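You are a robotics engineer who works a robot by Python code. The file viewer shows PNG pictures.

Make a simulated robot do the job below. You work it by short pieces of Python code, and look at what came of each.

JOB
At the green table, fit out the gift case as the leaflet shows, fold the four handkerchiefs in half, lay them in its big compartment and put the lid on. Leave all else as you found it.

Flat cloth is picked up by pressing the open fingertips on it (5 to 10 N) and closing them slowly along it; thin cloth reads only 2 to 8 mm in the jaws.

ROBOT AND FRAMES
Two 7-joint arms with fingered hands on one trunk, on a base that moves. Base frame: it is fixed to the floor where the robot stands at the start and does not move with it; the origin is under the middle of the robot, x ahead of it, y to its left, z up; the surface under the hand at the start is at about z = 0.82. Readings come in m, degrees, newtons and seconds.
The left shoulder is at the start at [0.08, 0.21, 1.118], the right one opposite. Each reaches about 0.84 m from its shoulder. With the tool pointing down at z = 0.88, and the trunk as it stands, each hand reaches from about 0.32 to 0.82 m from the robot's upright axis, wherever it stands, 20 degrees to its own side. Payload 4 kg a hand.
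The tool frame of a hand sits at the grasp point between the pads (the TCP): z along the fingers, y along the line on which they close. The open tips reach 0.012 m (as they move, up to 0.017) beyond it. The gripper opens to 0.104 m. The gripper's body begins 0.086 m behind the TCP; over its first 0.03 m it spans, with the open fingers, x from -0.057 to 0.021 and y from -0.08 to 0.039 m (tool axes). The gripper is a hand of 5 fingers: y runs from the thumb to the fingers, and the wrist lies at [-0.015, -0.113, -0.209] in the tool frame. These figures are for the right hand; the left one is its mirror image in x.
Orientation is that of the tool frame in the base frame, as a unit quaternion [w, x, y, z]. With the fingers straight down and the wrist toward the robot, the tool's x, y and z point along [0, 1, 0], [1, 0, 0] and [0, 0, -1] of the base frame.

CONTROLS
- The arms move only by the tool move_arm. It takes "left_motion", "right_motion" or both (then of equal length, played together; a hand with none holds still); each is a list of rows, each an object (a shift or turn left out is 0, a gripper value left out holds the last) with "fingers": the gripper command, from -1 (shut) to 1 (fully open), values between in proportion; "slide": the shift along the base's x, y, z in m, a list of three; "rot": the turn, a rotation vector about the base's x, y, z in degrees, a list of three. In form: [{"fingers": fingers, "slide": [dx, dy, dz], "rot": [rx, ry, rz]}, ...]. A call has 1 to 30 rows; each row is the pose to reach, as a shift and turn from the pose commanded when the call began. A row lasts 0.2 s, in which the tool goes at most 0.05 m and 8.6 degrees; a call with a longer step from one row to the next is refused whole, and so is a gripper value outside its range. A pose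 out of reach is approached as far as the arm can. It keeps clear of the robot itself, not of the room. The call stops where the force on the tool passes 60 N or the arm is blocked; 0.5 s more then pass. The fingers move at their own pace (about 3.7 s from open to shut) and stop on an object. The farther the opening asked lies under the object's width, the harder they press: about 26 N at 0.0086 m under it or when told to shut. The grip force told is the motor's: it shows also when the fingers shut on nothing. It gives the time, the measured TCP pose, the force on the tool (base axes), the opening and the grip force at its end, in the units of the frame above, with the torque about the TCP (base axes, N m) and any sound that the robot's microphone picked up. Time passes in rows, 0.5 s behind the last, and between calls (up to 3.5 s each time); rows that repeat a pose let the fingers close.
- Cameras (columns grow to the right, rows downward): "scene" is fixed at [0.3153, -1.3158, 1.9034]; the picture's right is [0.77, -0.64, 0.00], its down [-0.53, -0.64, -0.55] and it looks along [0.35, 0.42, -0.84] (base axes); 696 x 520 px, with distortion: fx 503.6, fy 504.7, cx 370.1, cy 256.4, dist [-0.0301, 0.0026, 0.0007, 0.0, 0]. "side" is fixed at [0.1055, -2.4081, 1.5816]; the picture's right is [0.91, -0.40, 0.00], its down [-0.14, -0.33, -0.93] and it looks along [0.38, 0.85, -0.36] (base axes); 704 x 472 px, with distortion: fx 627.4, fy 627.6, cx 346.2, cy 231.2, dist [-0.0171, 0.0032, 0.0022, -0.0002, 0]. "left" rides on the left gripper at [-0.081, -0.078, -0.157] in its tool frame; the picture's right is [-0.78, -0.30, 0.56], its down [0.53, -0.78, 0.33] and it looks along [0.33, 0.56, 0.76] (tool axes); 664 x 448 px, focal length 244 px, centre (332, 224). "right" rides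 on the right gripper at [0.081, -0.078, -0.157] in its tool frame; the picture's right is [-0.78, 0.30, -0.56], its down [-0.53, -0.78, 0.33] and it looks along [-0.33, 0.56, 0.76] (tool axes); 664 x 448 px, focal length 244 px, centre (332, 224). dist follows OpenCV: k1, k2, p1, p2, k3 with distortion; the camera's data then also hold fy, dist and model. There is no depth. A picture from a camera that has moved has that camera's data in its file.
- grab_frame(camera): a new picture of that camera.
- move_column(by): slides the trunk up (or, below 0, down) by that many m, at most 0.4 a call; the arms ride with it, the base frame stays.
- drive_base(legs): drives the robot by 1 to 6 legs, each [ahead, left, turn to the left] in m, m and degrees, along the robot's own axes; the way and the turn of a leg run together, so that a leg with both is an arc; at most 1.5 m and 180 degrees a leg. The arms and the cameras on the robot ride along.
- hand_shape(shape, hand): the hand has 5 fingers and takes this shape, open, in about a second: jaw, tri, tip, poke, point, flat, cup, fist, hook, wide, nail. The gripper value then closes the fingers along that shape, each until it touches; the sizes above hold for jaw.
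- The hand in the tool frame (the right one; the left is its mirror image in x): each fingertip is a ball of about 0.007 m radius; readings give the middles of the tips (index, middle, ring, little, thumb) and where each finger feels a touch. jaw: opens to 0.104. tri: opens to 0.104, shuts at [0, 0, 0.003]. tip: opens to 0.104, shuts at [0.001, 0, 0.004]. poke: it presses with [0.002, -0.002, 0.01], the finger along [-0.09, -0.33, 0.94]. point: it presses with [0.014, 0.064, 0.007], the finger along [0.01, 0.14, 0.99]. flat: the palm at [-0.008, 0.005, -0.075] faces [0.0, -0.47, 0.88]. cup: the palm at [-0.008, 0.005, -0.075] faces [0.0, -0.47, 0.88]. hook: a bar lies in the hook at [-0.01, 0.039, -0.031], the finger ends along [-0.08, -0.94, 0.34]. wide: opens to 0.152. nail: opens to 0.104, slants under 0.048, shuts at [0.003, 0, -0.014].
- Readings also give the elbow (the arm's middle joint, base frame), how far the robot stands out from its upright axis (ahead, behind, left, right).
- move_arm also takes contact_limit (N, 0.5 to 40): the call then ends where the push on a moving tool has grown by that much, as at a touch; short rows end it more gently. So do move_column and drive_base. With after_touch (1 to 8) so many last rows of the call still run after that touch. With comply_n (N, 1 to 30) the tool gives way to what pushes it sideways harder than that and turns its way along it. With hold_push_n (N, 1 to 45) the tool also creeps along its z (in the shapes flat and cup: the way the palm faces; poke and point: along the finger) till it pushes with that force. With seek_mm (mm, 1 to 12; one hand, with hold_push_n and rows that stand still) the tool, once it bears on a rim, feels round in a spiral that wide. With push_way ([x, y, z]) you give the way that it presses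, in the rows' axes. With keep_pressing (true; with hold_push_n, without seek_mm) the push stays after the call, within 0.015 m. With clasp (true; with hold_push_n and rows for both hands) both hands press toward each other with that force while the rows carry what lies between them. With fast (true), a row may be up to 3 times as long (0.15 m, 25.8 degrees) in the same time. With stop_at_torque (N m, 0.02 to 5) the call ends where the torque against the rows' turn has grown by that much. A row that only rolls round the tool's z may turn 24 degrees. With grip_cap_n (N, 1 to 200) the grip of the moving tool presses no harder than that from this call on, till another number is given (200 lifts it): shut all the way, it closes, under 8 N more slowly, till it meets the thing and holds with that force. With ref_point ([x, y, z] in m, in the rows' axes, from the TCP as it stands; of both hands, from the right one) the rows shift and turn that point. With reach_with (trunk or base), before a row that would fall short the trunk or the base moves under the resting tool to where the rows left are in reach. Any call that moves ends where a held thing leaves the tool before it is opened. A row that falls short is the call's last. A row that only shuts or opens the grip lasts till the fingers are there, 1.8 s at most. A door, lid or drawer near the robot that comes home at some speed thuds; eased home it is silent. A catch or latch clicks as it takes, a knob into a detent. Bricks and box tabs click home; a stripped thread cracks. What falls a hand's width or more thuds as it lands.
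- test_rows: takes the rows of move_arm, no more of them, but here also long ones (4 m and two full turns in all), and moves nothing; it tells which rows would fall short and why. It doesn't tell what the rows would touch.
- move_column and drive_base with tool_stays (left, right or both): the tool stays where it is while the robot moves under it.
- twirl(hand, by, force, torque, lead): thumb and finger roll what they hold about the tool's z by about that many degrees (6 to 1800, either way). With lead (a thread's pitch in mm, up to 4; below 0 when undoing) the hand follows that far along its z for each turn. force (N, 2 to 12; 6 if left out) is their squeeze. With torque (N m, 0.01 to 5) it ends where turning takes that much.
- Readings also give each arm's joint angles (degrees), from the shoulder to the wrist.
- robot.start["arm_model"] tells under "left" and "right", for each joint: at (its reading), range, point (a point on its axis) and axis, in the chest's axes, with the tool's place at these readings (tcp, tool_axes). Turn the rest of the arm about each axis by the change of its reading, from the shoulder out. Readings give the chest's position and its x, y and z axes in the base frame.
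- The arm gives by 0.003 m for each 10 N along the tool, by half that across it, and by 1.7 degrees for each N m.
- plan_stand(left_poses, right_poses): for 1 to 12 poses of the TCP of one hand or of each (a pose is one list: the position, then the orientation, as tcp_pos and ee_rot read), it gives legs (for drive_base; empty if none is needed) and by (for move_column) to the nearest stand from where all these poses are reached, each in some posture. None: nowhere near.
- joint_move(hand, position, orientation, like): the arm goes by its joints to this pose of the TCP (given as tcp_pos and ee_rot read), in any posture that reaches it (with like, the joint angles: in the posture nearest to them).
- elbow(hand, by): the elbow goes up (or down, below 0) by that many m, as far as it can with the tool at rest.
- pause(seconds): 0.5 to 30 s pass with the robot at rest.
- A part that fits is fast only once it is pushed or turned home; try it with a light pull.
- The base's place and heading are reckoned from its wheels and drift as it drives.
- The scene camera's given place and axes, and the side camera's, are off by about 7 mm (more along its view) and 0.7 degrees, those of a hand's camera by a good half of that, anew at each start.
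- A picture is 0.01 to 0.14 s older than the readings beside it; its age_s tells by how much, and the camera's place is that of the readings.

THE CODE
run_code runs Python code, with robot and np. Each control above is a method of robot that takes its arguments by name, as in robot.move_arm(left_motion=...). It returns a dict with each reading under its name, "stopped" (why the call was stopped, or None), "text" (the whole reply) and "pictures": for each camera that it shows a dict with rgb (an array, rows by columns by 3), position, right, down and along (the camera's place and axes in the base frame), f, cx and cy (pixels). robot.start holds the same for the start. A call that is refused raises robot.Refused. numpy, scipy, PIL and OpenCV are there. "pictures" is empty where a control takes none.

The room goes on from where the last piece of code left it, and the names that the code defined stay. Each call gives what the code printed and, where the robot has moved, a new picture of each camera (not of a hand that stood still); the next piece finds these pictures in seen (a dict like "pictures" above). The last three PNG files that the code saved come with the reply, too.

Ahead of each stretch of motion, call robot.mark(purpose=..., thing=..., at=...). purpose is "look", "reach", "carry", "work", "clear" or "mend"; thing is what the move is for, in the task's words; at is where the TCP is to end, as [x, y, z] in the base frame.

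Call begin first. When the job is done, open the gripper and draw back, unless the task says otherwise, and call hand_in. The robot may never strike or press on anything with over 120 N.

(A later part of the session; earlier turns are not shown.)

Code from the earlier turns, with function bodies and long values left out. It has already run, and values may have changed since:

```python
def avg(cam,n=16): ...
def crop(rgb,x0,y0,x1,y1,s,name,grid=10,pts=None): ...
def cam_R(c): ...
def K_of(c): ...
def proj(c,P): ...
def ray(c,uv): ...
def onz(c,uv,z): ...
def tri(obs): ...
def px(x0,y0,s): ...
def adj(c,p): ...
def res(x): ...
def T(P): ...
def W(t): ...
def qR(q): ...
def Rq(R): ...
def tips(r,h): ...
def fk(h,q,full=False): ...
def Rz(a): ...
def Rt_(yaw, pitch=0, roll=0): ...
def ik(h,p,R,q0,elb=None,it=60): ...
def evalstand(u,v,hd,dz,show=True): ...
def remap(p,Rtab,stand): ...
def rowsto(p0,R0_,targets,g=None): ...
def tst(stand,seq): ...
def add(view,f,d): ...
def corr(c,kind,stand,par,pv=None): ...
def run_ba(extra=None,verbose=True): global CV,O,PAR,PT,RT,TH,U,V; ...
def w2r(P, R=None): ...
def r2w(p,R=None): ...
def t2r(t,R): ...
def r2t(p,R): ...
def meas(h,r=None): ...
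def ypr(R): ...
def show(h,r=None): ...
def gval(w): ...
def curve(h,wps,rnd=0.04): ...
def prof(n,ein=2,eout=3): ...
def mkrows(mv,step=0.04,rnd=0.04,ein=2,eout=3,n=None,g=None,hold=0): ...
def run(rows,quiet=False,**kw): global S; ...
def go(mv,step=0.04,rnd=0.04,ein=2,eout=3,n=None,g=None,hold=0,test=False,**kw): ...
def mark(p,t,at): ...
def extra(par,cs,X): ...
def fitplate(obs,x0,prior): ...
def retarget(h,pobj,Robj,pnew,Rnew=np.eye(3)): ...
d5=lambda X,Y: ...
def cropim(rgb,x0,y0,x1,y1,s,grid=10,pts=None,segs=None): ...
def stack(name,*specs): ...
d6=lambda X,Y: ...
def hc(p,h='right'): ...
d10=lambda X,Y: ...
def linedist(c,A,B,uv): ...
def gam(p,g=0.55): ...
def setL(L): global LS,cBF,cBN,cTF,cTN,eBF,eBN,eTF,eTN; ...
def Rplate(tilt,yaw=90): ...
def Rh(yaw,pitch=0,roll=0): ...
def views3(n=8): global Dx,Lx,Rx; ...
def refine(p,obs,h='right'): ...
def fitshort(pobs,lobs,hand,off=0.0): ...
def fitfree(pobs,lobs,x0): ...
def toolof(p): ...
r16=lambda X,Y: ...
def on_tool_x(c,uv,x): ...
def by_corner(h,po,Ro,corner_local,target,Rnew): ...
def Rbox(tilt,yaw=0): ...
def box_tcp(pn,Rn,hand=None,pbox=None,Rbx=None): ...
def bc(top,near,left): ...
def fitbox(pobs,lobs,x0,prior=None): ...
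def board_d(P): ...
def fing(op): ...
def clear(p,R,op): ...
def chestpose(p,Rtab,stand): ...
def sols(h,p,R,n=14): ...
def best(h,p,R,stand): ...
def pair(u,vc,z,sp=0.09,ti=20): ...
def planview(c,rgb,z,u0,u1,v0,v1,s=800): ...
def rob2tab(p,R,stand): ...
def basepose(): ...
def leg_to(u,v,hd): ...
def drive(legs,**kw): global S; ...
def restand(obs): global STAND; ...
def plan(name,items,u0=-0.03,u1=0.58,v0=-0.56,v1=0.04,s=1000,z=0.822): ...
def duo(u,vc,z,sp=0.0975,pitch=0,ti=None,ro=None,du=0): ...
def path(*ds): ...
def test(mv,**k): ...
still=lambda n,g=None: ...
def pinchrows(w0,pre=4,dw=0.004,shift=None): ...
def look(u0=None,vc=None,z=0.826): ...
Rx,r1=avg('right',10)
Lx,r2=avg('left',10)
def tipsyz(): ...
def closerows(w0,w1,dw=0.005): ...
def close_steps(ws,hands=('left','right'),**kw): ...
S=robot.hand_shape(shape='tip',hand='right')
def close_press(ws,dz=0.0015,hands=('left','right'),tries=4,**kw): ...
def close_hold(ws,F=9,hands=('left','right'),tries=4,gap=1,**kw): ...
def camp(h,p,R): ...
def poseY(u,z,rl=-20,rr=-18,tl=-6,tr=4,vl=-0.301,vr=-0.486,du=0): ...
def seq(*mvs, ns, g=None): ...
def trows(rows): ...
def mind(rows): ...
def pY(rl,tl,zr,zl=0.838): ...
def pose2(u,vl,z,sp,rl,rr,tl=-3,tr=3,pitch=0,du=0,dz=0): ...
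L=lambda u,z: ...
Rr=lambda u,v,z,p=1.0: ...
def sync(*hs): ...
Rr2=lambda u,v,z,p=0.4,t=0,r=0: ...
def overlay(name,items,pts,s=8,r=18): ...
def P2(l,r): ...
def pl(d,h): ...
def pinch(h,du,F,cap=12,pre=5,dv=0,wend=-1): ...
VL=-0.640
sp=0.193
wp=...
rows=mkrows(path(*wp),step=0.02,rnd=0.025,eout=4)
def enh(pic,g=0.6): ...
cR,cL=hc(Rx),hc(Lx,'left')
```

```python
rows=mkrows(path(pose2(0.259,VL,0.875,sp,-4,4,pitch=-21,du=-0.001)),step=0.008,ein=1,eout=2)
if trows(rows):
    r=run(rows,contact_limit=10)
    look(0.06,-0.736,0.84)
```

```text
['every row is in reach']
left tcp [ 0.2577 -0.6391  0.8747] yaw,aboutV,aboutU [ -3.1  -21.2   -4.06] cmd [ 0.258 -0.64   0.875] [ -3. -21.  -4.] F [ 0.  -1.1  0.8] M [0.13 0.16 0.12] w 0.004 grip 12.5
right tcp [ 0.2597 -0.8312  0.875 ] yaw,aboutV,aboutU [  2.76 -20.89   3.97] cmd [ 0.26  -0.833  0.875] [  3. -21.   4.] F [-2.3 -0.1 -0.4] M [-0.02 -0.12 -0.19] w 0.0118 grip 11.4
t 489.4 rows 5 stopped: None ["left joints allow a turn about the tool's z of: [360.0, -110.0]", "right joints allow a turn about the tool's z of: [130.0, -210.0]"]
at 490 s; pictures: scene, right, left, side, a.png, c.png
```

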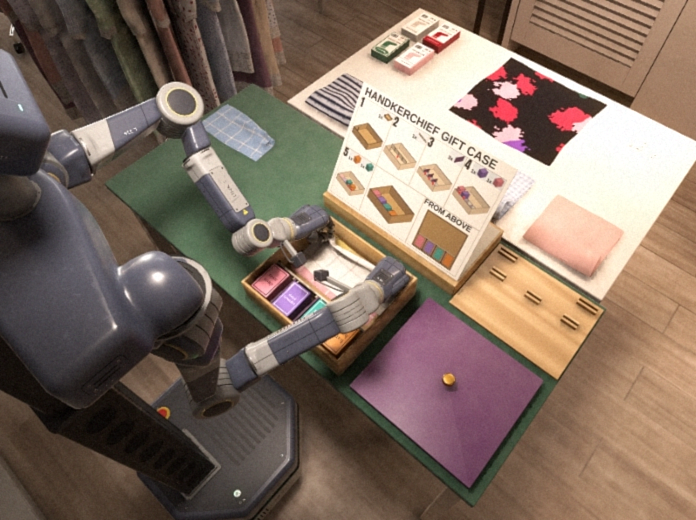

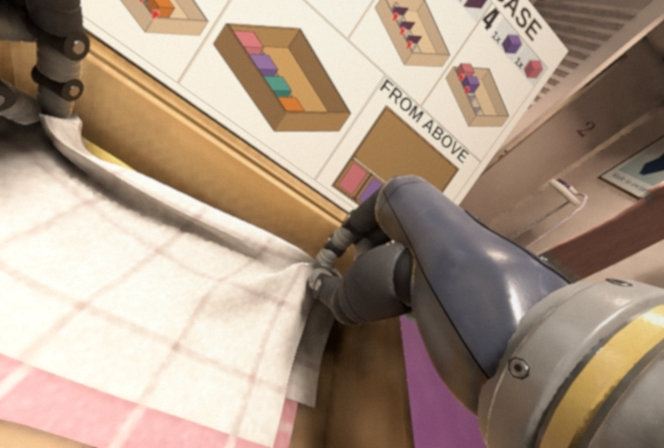

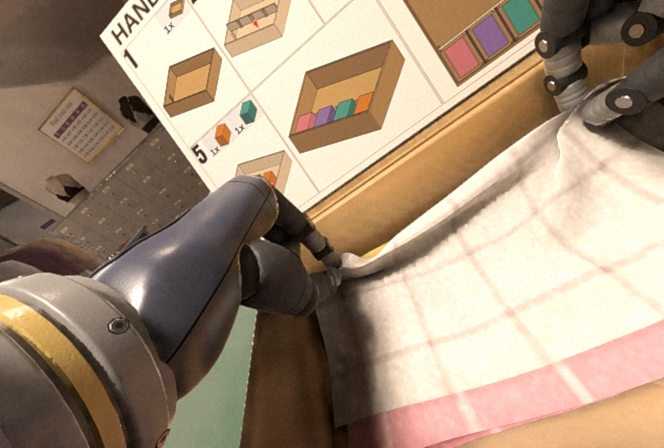

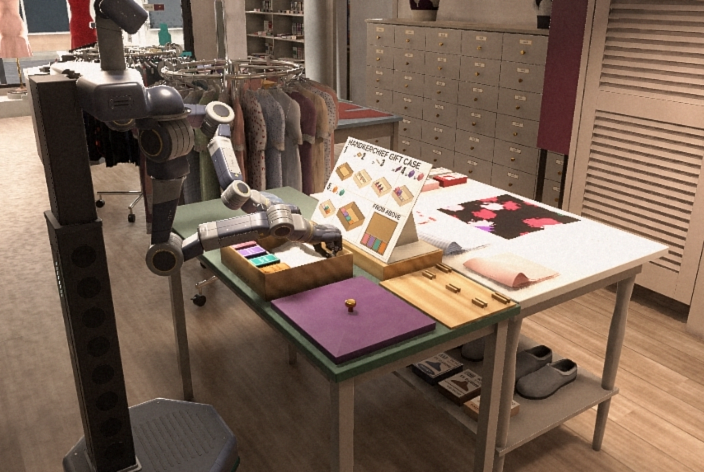

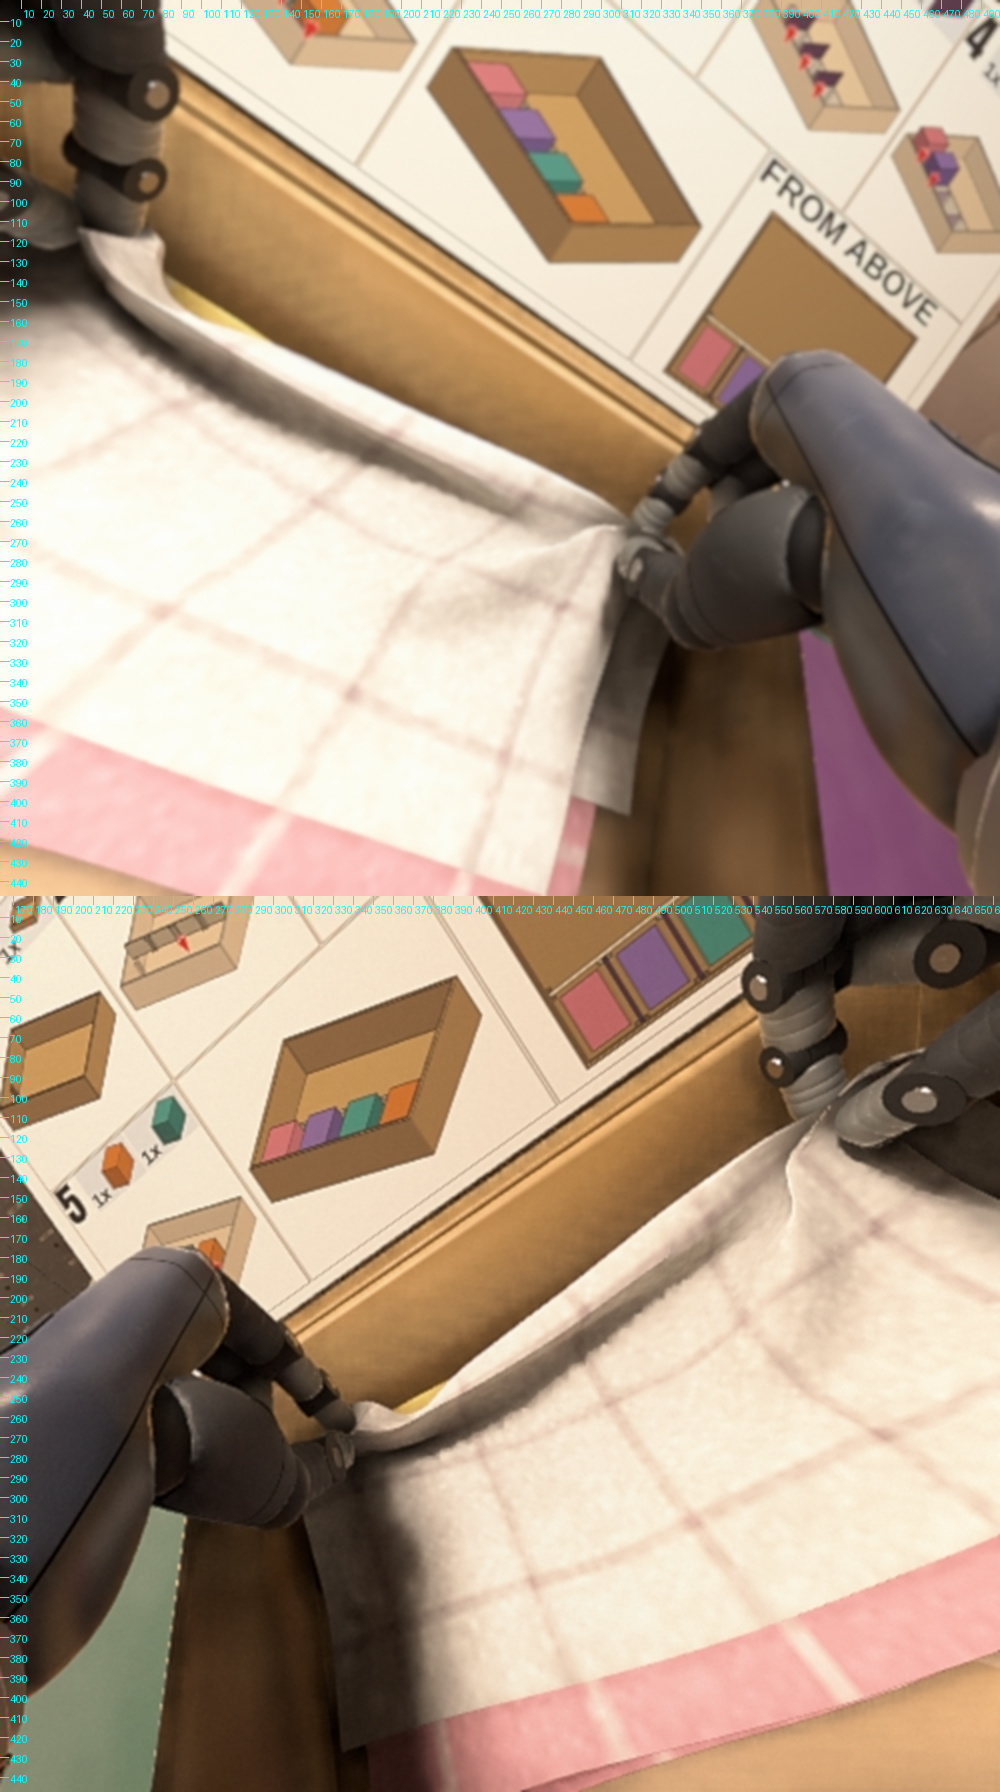

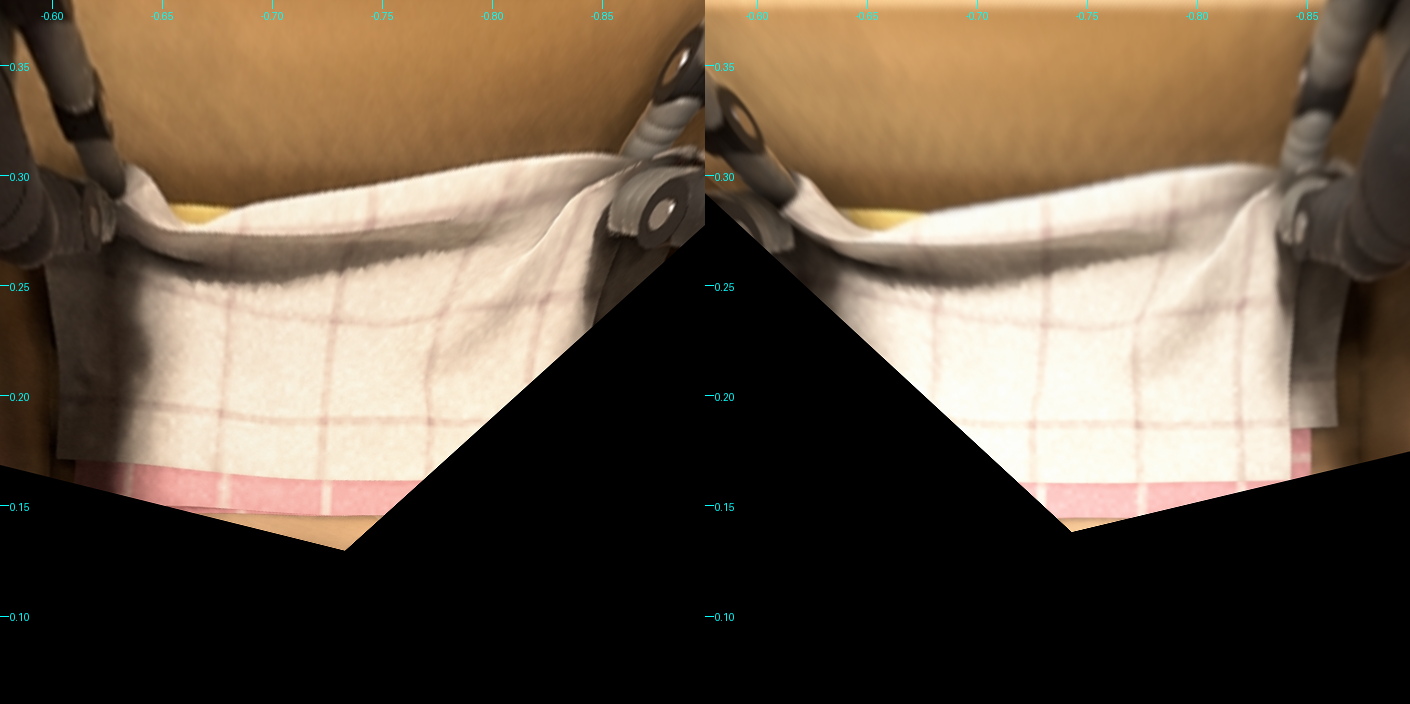

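```python
mark('clear','white handkerchief',(0.25,-0.825,0.90))
g=gval(0.024)
r=run({'left_motion':[{'fingers':g}],'right_motion':[{'fingers':g}]})
rows=seq(P2((0.256,-0.640,0.905,-3,-21,-4),(0.258,-0.832,0.900,3,-21,4)),
         P2((0.250,-0.636,0.945,-3,-17,-4),(0.248,-0.826,0.905,3,-19,2)),
         P2((0.240,-0.630,0.985,-3,-12,-4),(0.228,-0.812,0.895,3,-16,-2)),ns=[2,2,3])
print(mind(rows))
if trows(rows):
    r=run(rows)
    look(0.06,-0.736,0.845)
    sc,_=avg('scene',4); stack('b.png',(sc,260,200,420,340,8))
```

```text
left tcp [ 0.2576 -0.639   0.8748] yaw,aboutV,aboutU [ -3.1  -21.2   -4.06] cmd [ 0.258 -0.64   0.875] [ -3. -21.  -4.] F [ 0.5 -0.6 -0.5] M [0.06 0.06 0.02] w 0.0237 grip 0.0
right tcp [ 0.2595 -0.8315  0.875 ] yaw,aboutV,aboutU [  2.76 -20.89   3.97] cmd [ 0.26  -0.833  0.875] [  3. -21.   4.] F [-2.4 -1.2 -0.7] M [ 0.1  -0.15 -0.07] w 0.0241 grip 0.1
t 491.4 rows 1 stopped: None ["left joints allow a turn about the tool's z of: [360.0, -110.0]", "right joints allow a turn about the tool's z of: [130.0, -210.0]"]
[0.067 0.066 0.067 0.075 0.085 0.098 0.114]
['every row is in reach']
left tcp [ 0.2392 -0.6286  0.9854] yaw,aboutV,aboutU [ -3.07 -12.15  -4.21] cmd [ 0.24  -0.63   0.985] [ -3. -12.  -4.] F [ 1.4 -0.  -1.5] M [ 0.15  0.01 -0.31] w 0.0237 grip 0.0
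right tcp [ 0.2275 -0.811   0.8951] yaw,aboutV,aboutU [  2.95 -16.05  -2.09] cmd [ 0.228 -0.812  0.895] [  3. -16.  -2.] F [ 2.3 -0.5 -0.3] M [-0.07  0.3   0.13] w 0.0244 grip 0.0
t 493.3 rows 7 stopped: None ["left joints allow a turn about the tool's z of: [60.0, -100.0]", "right joints allow a turn about the tool's z of: [50.0, -230.0]"]
at 493 s; pictures: scene, right, left, side, a.png, c.png, b.png
```

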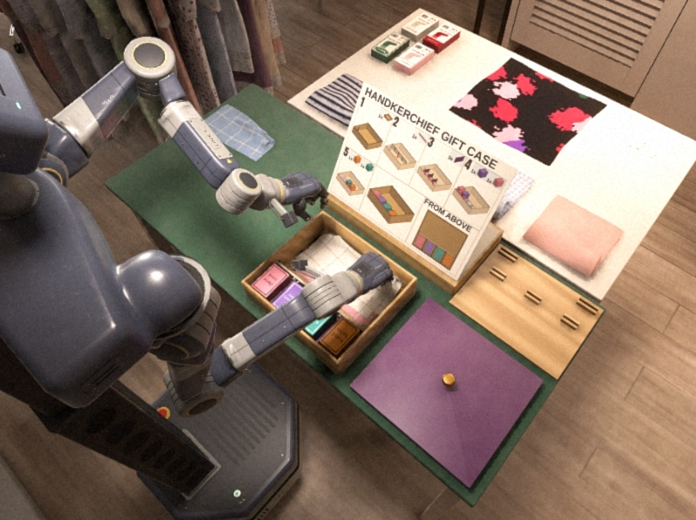

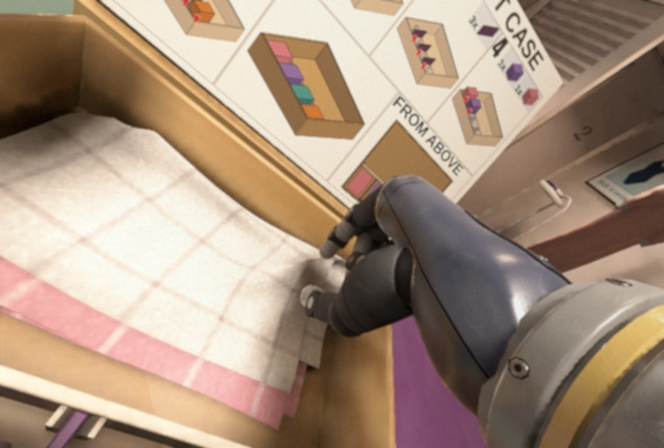

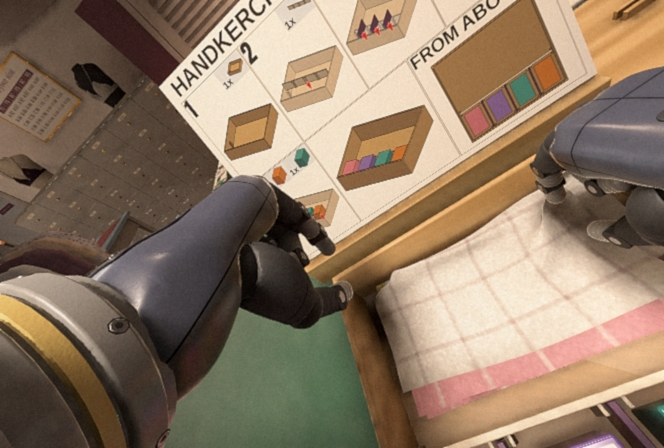

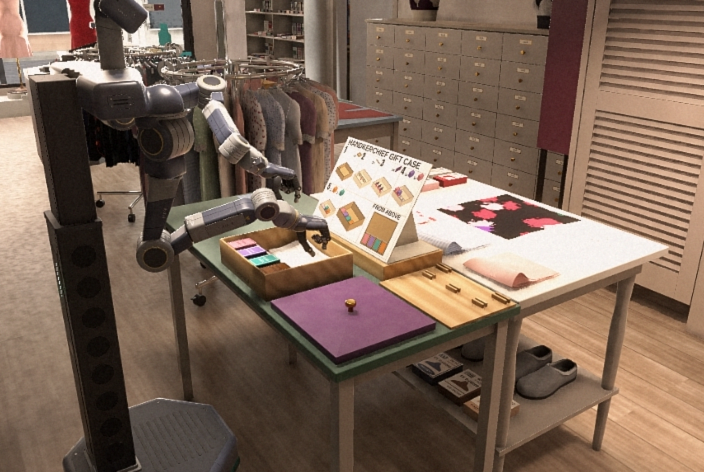

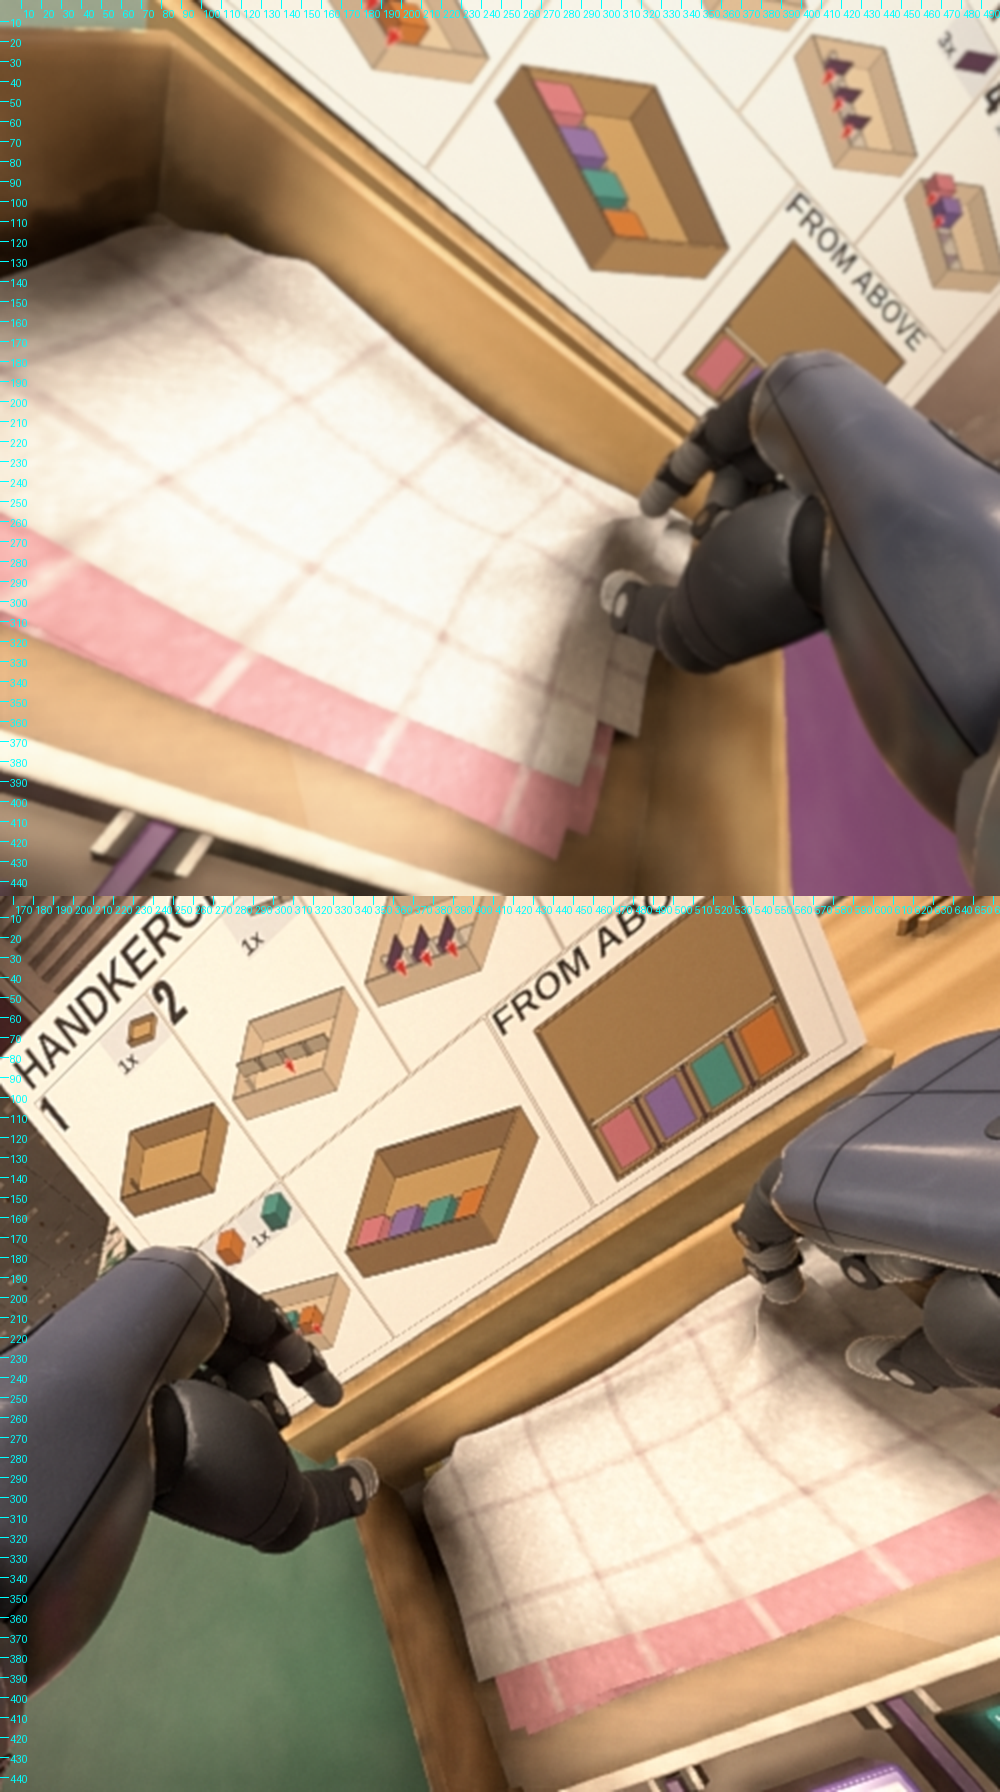

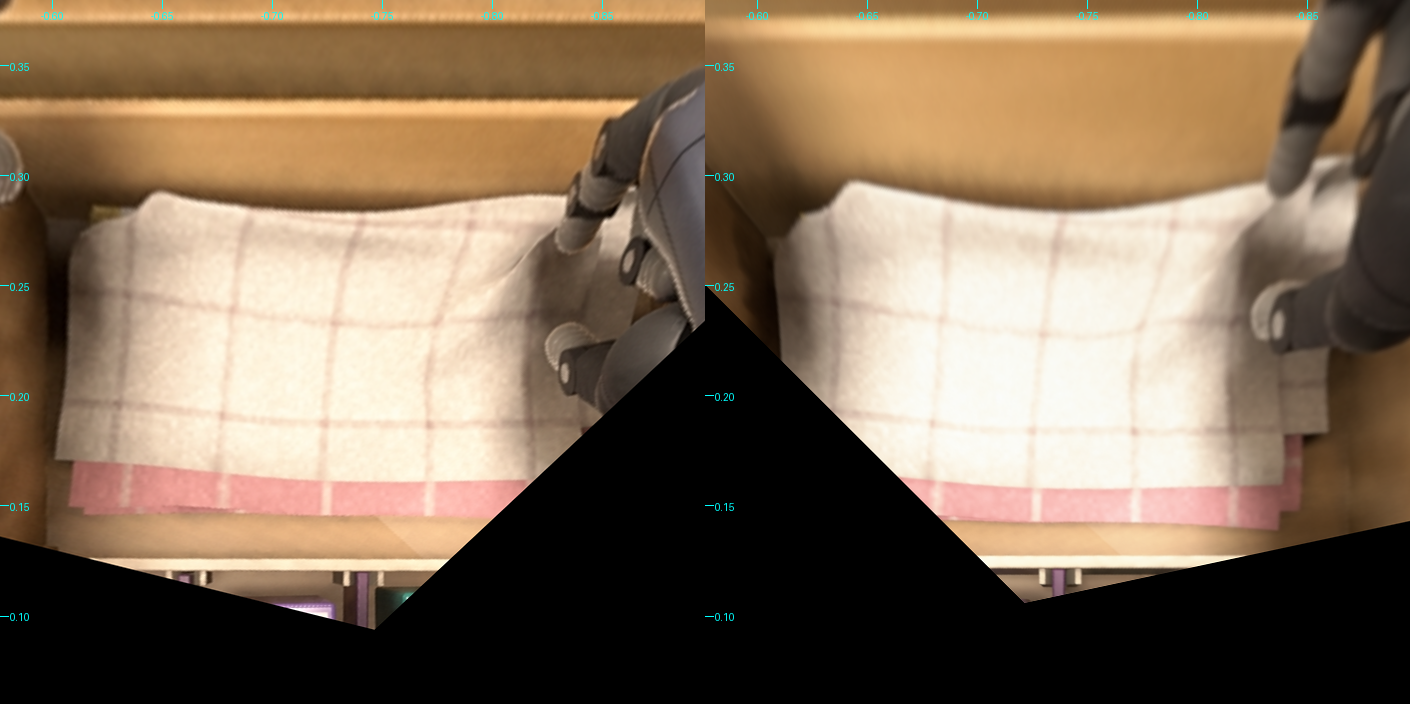

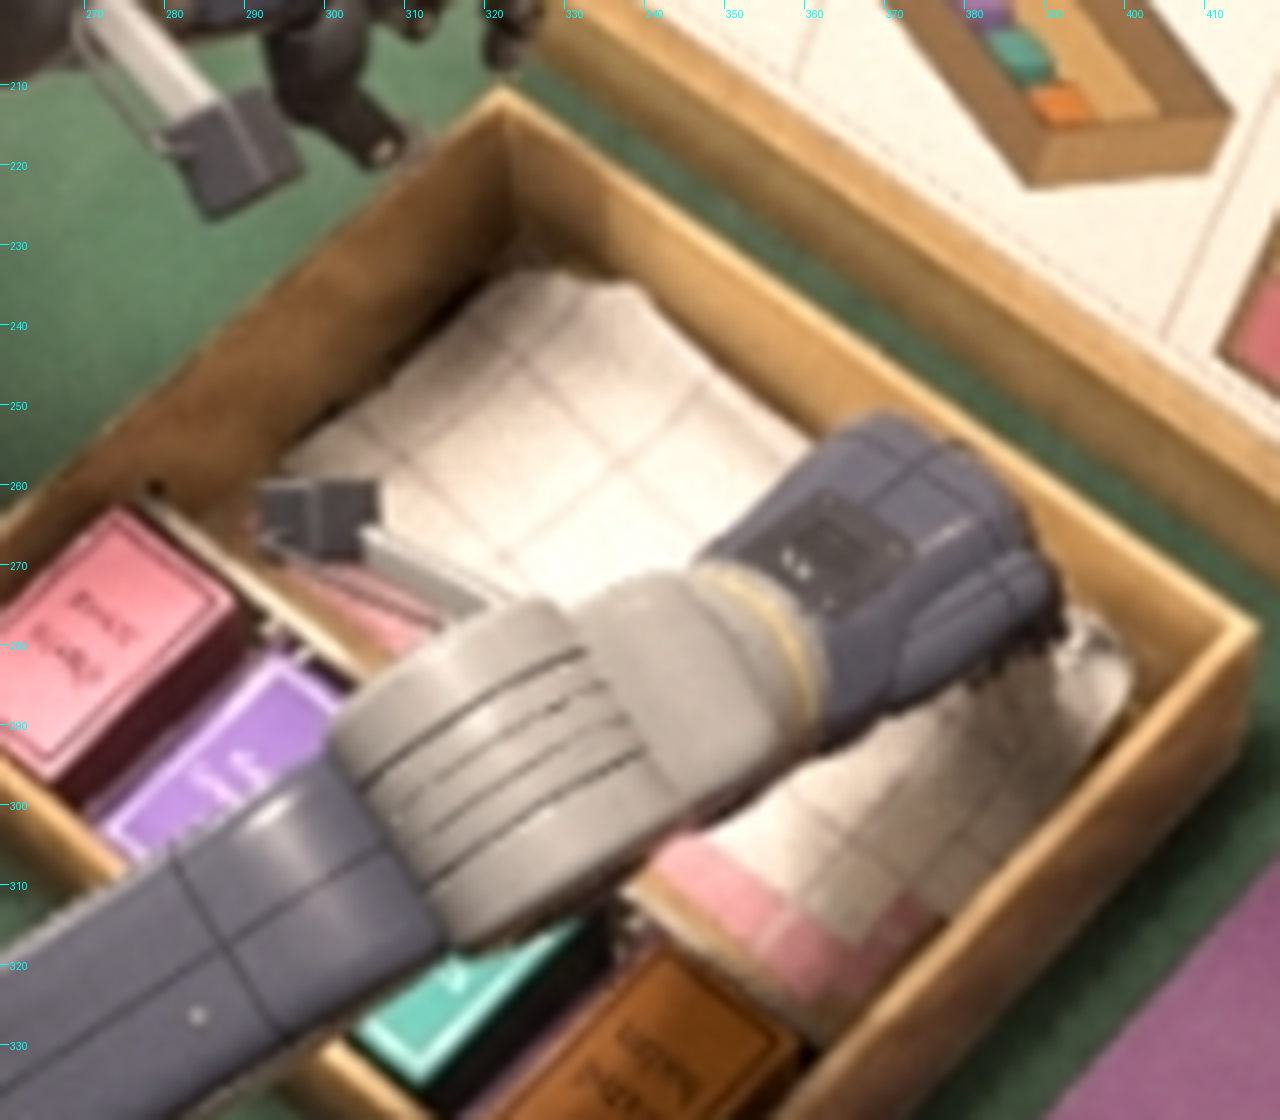

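```python
def tvec(du,dv,dz=0):
    d=t2r(np.array([du,dv,dz],float),Rh(0))[0]-t2r(np.zeros(3),Rh(0))[0]; return d
mark('work','white handkerchief, top layer',(0.225,-0.823,0.85))
rows=mkrows({'right':[P2(None,(0.215,-0.807,0.875,3,-15,-4))['right'],P2(None,(0.212,-0.806,0.853,3,-15,-4))['right']]},step=0.015,rnd=0.01,ein=1,eout=2)
r=run(rows)
b=S['right_contact_force'][2]
F=max(2.5,b+3.5); print(b,F)
r=run({'right_motion':[{'slide':[0,0,0]}]*6},hold_push_n=F,push_way=[0,0,-1]); sync('right')
if not r['stopped'] and S['right_contact_force'][2]>b+1.8:
    d=tvec(0.013,-0.017)
    r=run({'right_motion':[{'slide':list(map(float,d*k))} for k in (0.1,0.3,0.55,0.8,0.95,1.0)]},hold_push_n=F,push_way=[0,0,-1]); sync('right')
look(0.06,-0.736,0.845)
```

```text
right tcp [ 0.212  -0.8045  0.8534] yaw,aboutV,aboutU [  3.12 -15.27  -4.08] cmd [ 0.212 -0.806  0.853] [  3. -15.  -4.] F [0.9 0.6 1. ] M [-0.16  0.21 -0.06] w 0.0244 grip 0.1
t 494.8 rows 5 stopped: None ["right joints allow a turn about the tool's z of: [90.0, -260.0]"]
1.0 4.5
right tcp [ 0.2116 -0.8043  0.8481] yaw,aboutV,aboutU [  3.12 -15.27  -4.08] cmd [ 0.2116 -0.8043  0.8481] [  3.12 -15.27  -4.08] F [0.4 1.3 4.6] M [-0.11  0.35  0.06] w 0.0248 grip 0.0
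t 496.4 rows 6 stopped: None ["right joints allow a turn about the tool's z of: [90.0, -260.0]"]
right tcp [ 0.2245 -0.8199  0.8482] yaw,aboutV,aboutU [  3.12 -15.27  -4.08] cmd [ 0.2245 -0.8199  0.8482] [  3.12 -15.27  -4.08] F [-1.   2.6  3.3] M [-0.17  0.16 -0.08] w 0.024 grip 0.0
t 498.2 rows 6 stopped: None ["right joints allow a turn about the tool's z of: [80.0, -240.0]"]
at 498 s; pictures: scene, right, side, a.png, c.png
```

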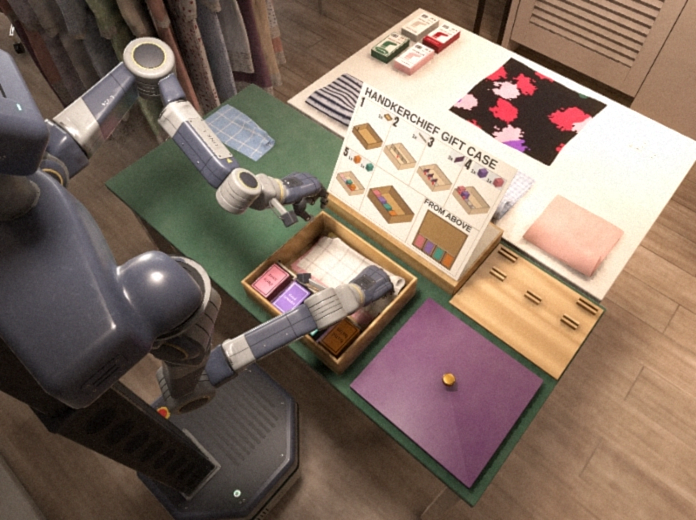

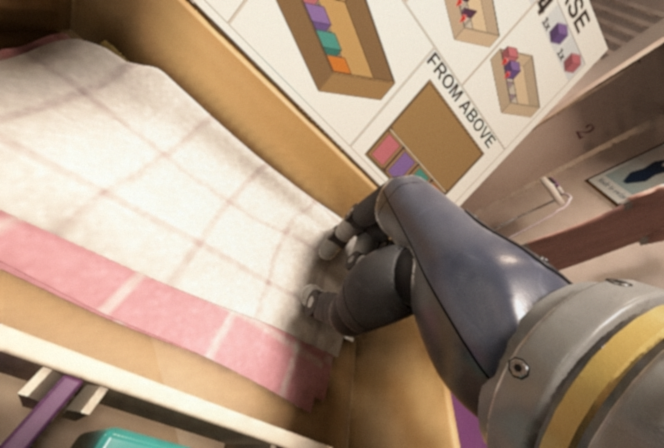

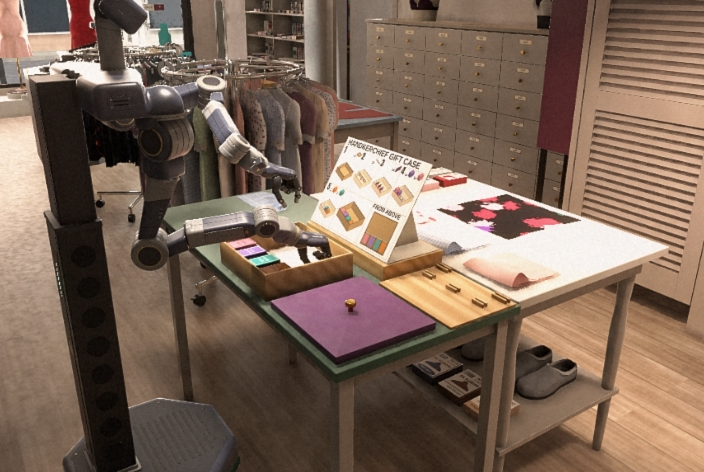

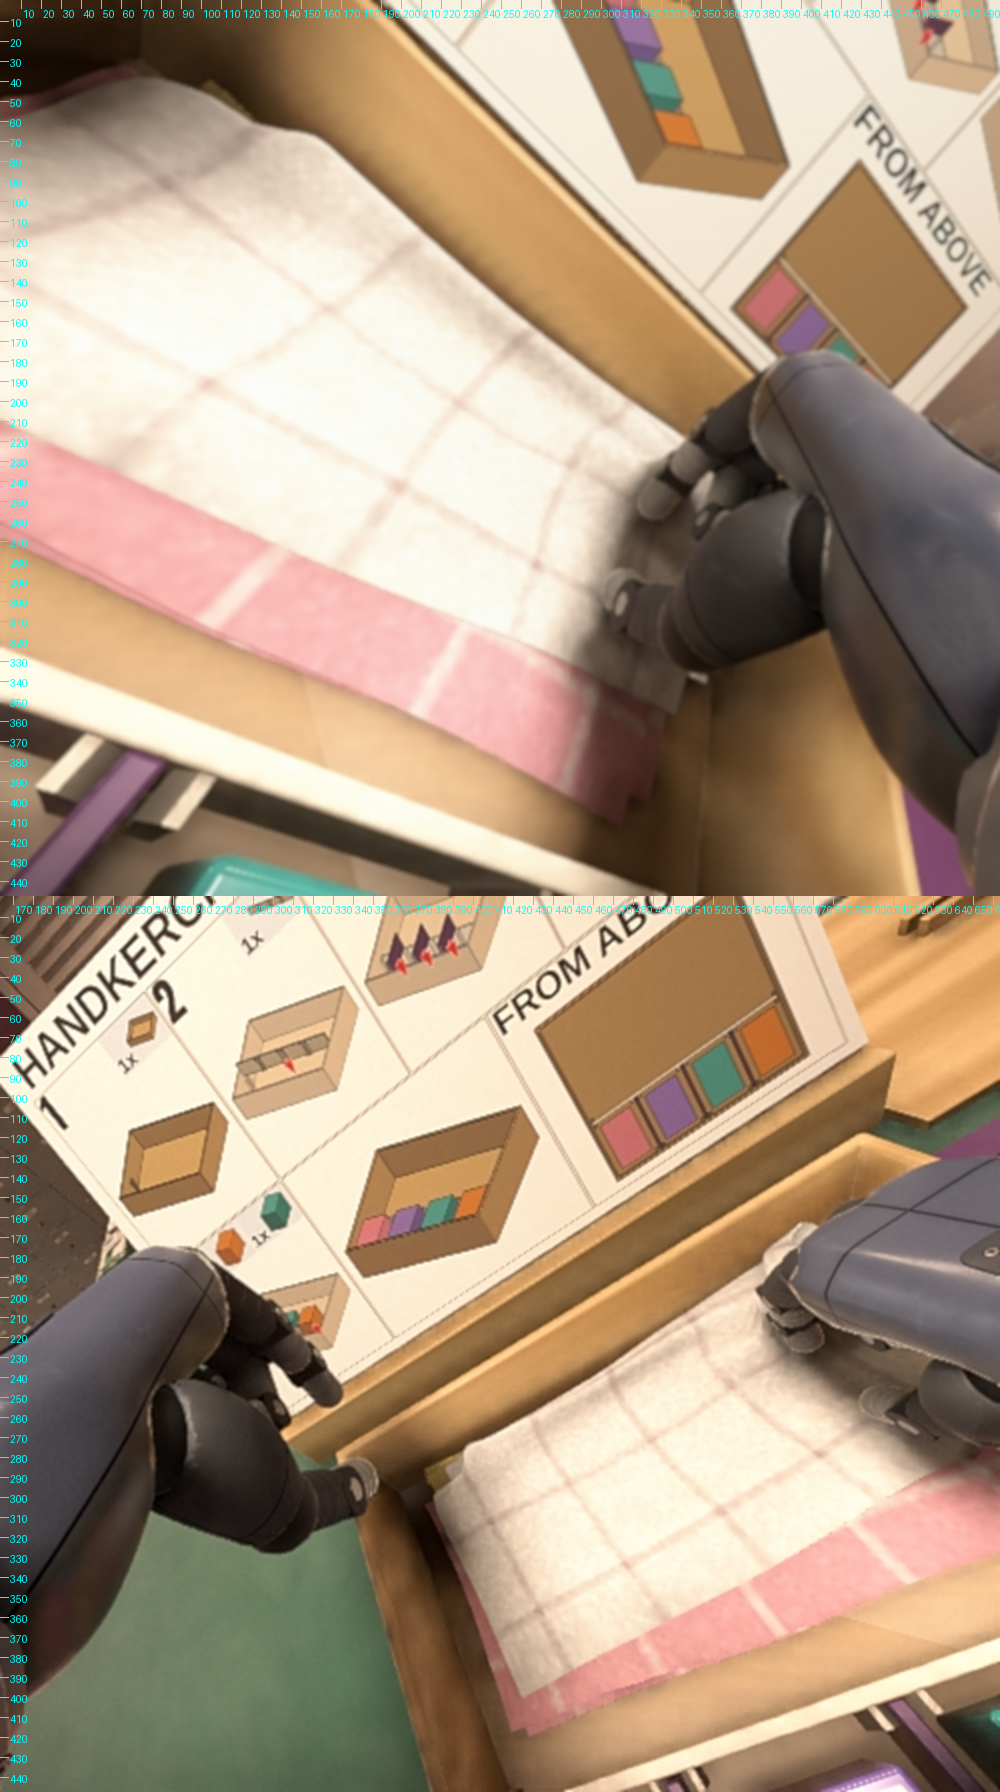

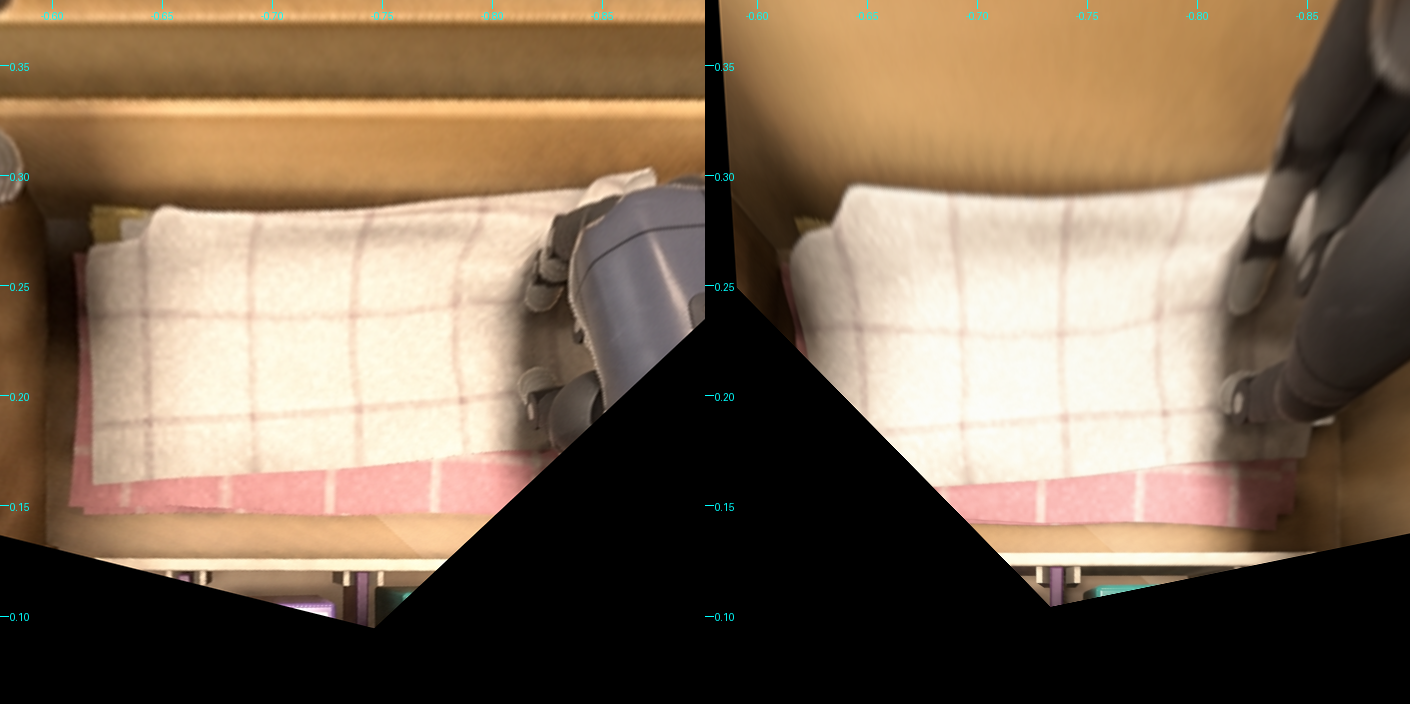

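```python
mark('clear','white handkerchief',(0.23,-0.80,0.99))
g=gval(0.040)
rows=seq(P2((0.238,-0.620,0.987,-3,-11,-4),(0.225,-0.819,0.900,3,-15,-3)),
         P2((0.236,-0.595,0.992,-3,-9,-4),(0.228,-0.808,0.960,3,-11,1)),
         P2((0.236,-0.550,0.998,-3,-7,-4),(0.232,-0.757,0.995,3,-7,4)),
         P2((0.240,-0.370,1.0,-3,-1,-4),(0.238,-0.572,1.0,3,-1,4)),
         P2((0.240,-0.340,1.0,-3,0,-4),(0.240,-0.540,1.0,3,0,4)),ns=[3,2,2,5,2],g=(5,g))
print(mind(rows))
if trows(rows):
    r=run(rows)
    print(T(r2w(S['right_elbow'])),T(r2w(S['left_elbow'])),S['stands out'])
    if not r['stopped']:
        mark('reach','blue handkerchief',(0.41,-0.236,0.85))
        u0,v0,h0=basepose()
        lg=leg_to(-0.237,v0+(-0.275-v0)/1.03,0); print(lg)
        drive([lg])
    look(0.22,-0.14,0.824)
    sc,_=avg('scene',6); stack('b.png',(sc,230,200,430,380,6))
```

```text
[0.146 0.132 0.118 0.098 0.087 0.08  0.078 0.076 0.075 0.074 0.072 0.071 0.07  0.069]
['every row is in reach']
left tcp [ 0.2395 -0.3396  0.9997] yaw,aboutV,aboutU [-2.89 -0.26 -4.39] cmd [ 0.24 -0.34  1.  ] [-3.  0. -4.] F [ 0.5  1.1 -1.3] M [ 0.01 -0.13 -0.22] w 0.0382 grip 0.0
right tcp [ 0.2398 -0.5426  0.9968] yaw,aboutV,aboutU [3.13 0.4  3.95] cmd [ 0.24 -0.54  1.  ] [3. 0. 4.] F [ 0.5  0.  -0.5] M [ 0.07  0.03 -0.05] w 0.0389 grip 0.0
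t 502.4 rows 14 stopped: None ["left joints allow a turn about the tool's z of: [0.0, -130.0]", "right joints allow a turn about the tool's z of: [30.0, -210.0]"]
[ 0.0189 -0.7923  1.024 ] [-0.0471 -0.0825  1.318 ] [0.54, 0.27, 0.56, 0.3]
[0.006618365466144758, 0.2782151995705395, -0.19974478494824469]
left tcp [ 0.2453 -0.0571  0.9994] yaw,aboutV,aboutU [-2.89 -0.26 -4.39] cmd [ 0.2453 -0.0571  0.9994] [-2.89 -0.26 -4.39] F [ 0.8 -1.2 -0.7] M [ 0.36 -0.07 -0.14] w 0.0382 grip 0.0
right tcp [ 0.2458 -0.2598  0.9971] yaw,aboutV,aboutU [3.22 0.41 3.79] cmd [ 0.2458 -0.2598  0.9971] [3.22 0.41 3.79] F [ 0.7 -1.1 -0.8] M [ 0.14 -0.    0.24] w 0.0389 grip 0.2
t 505.8 None [-0.242  -0.2784  0.5997]
at 506 s; pictures: scene, right, left, side, a.png, c.png, b.png
```

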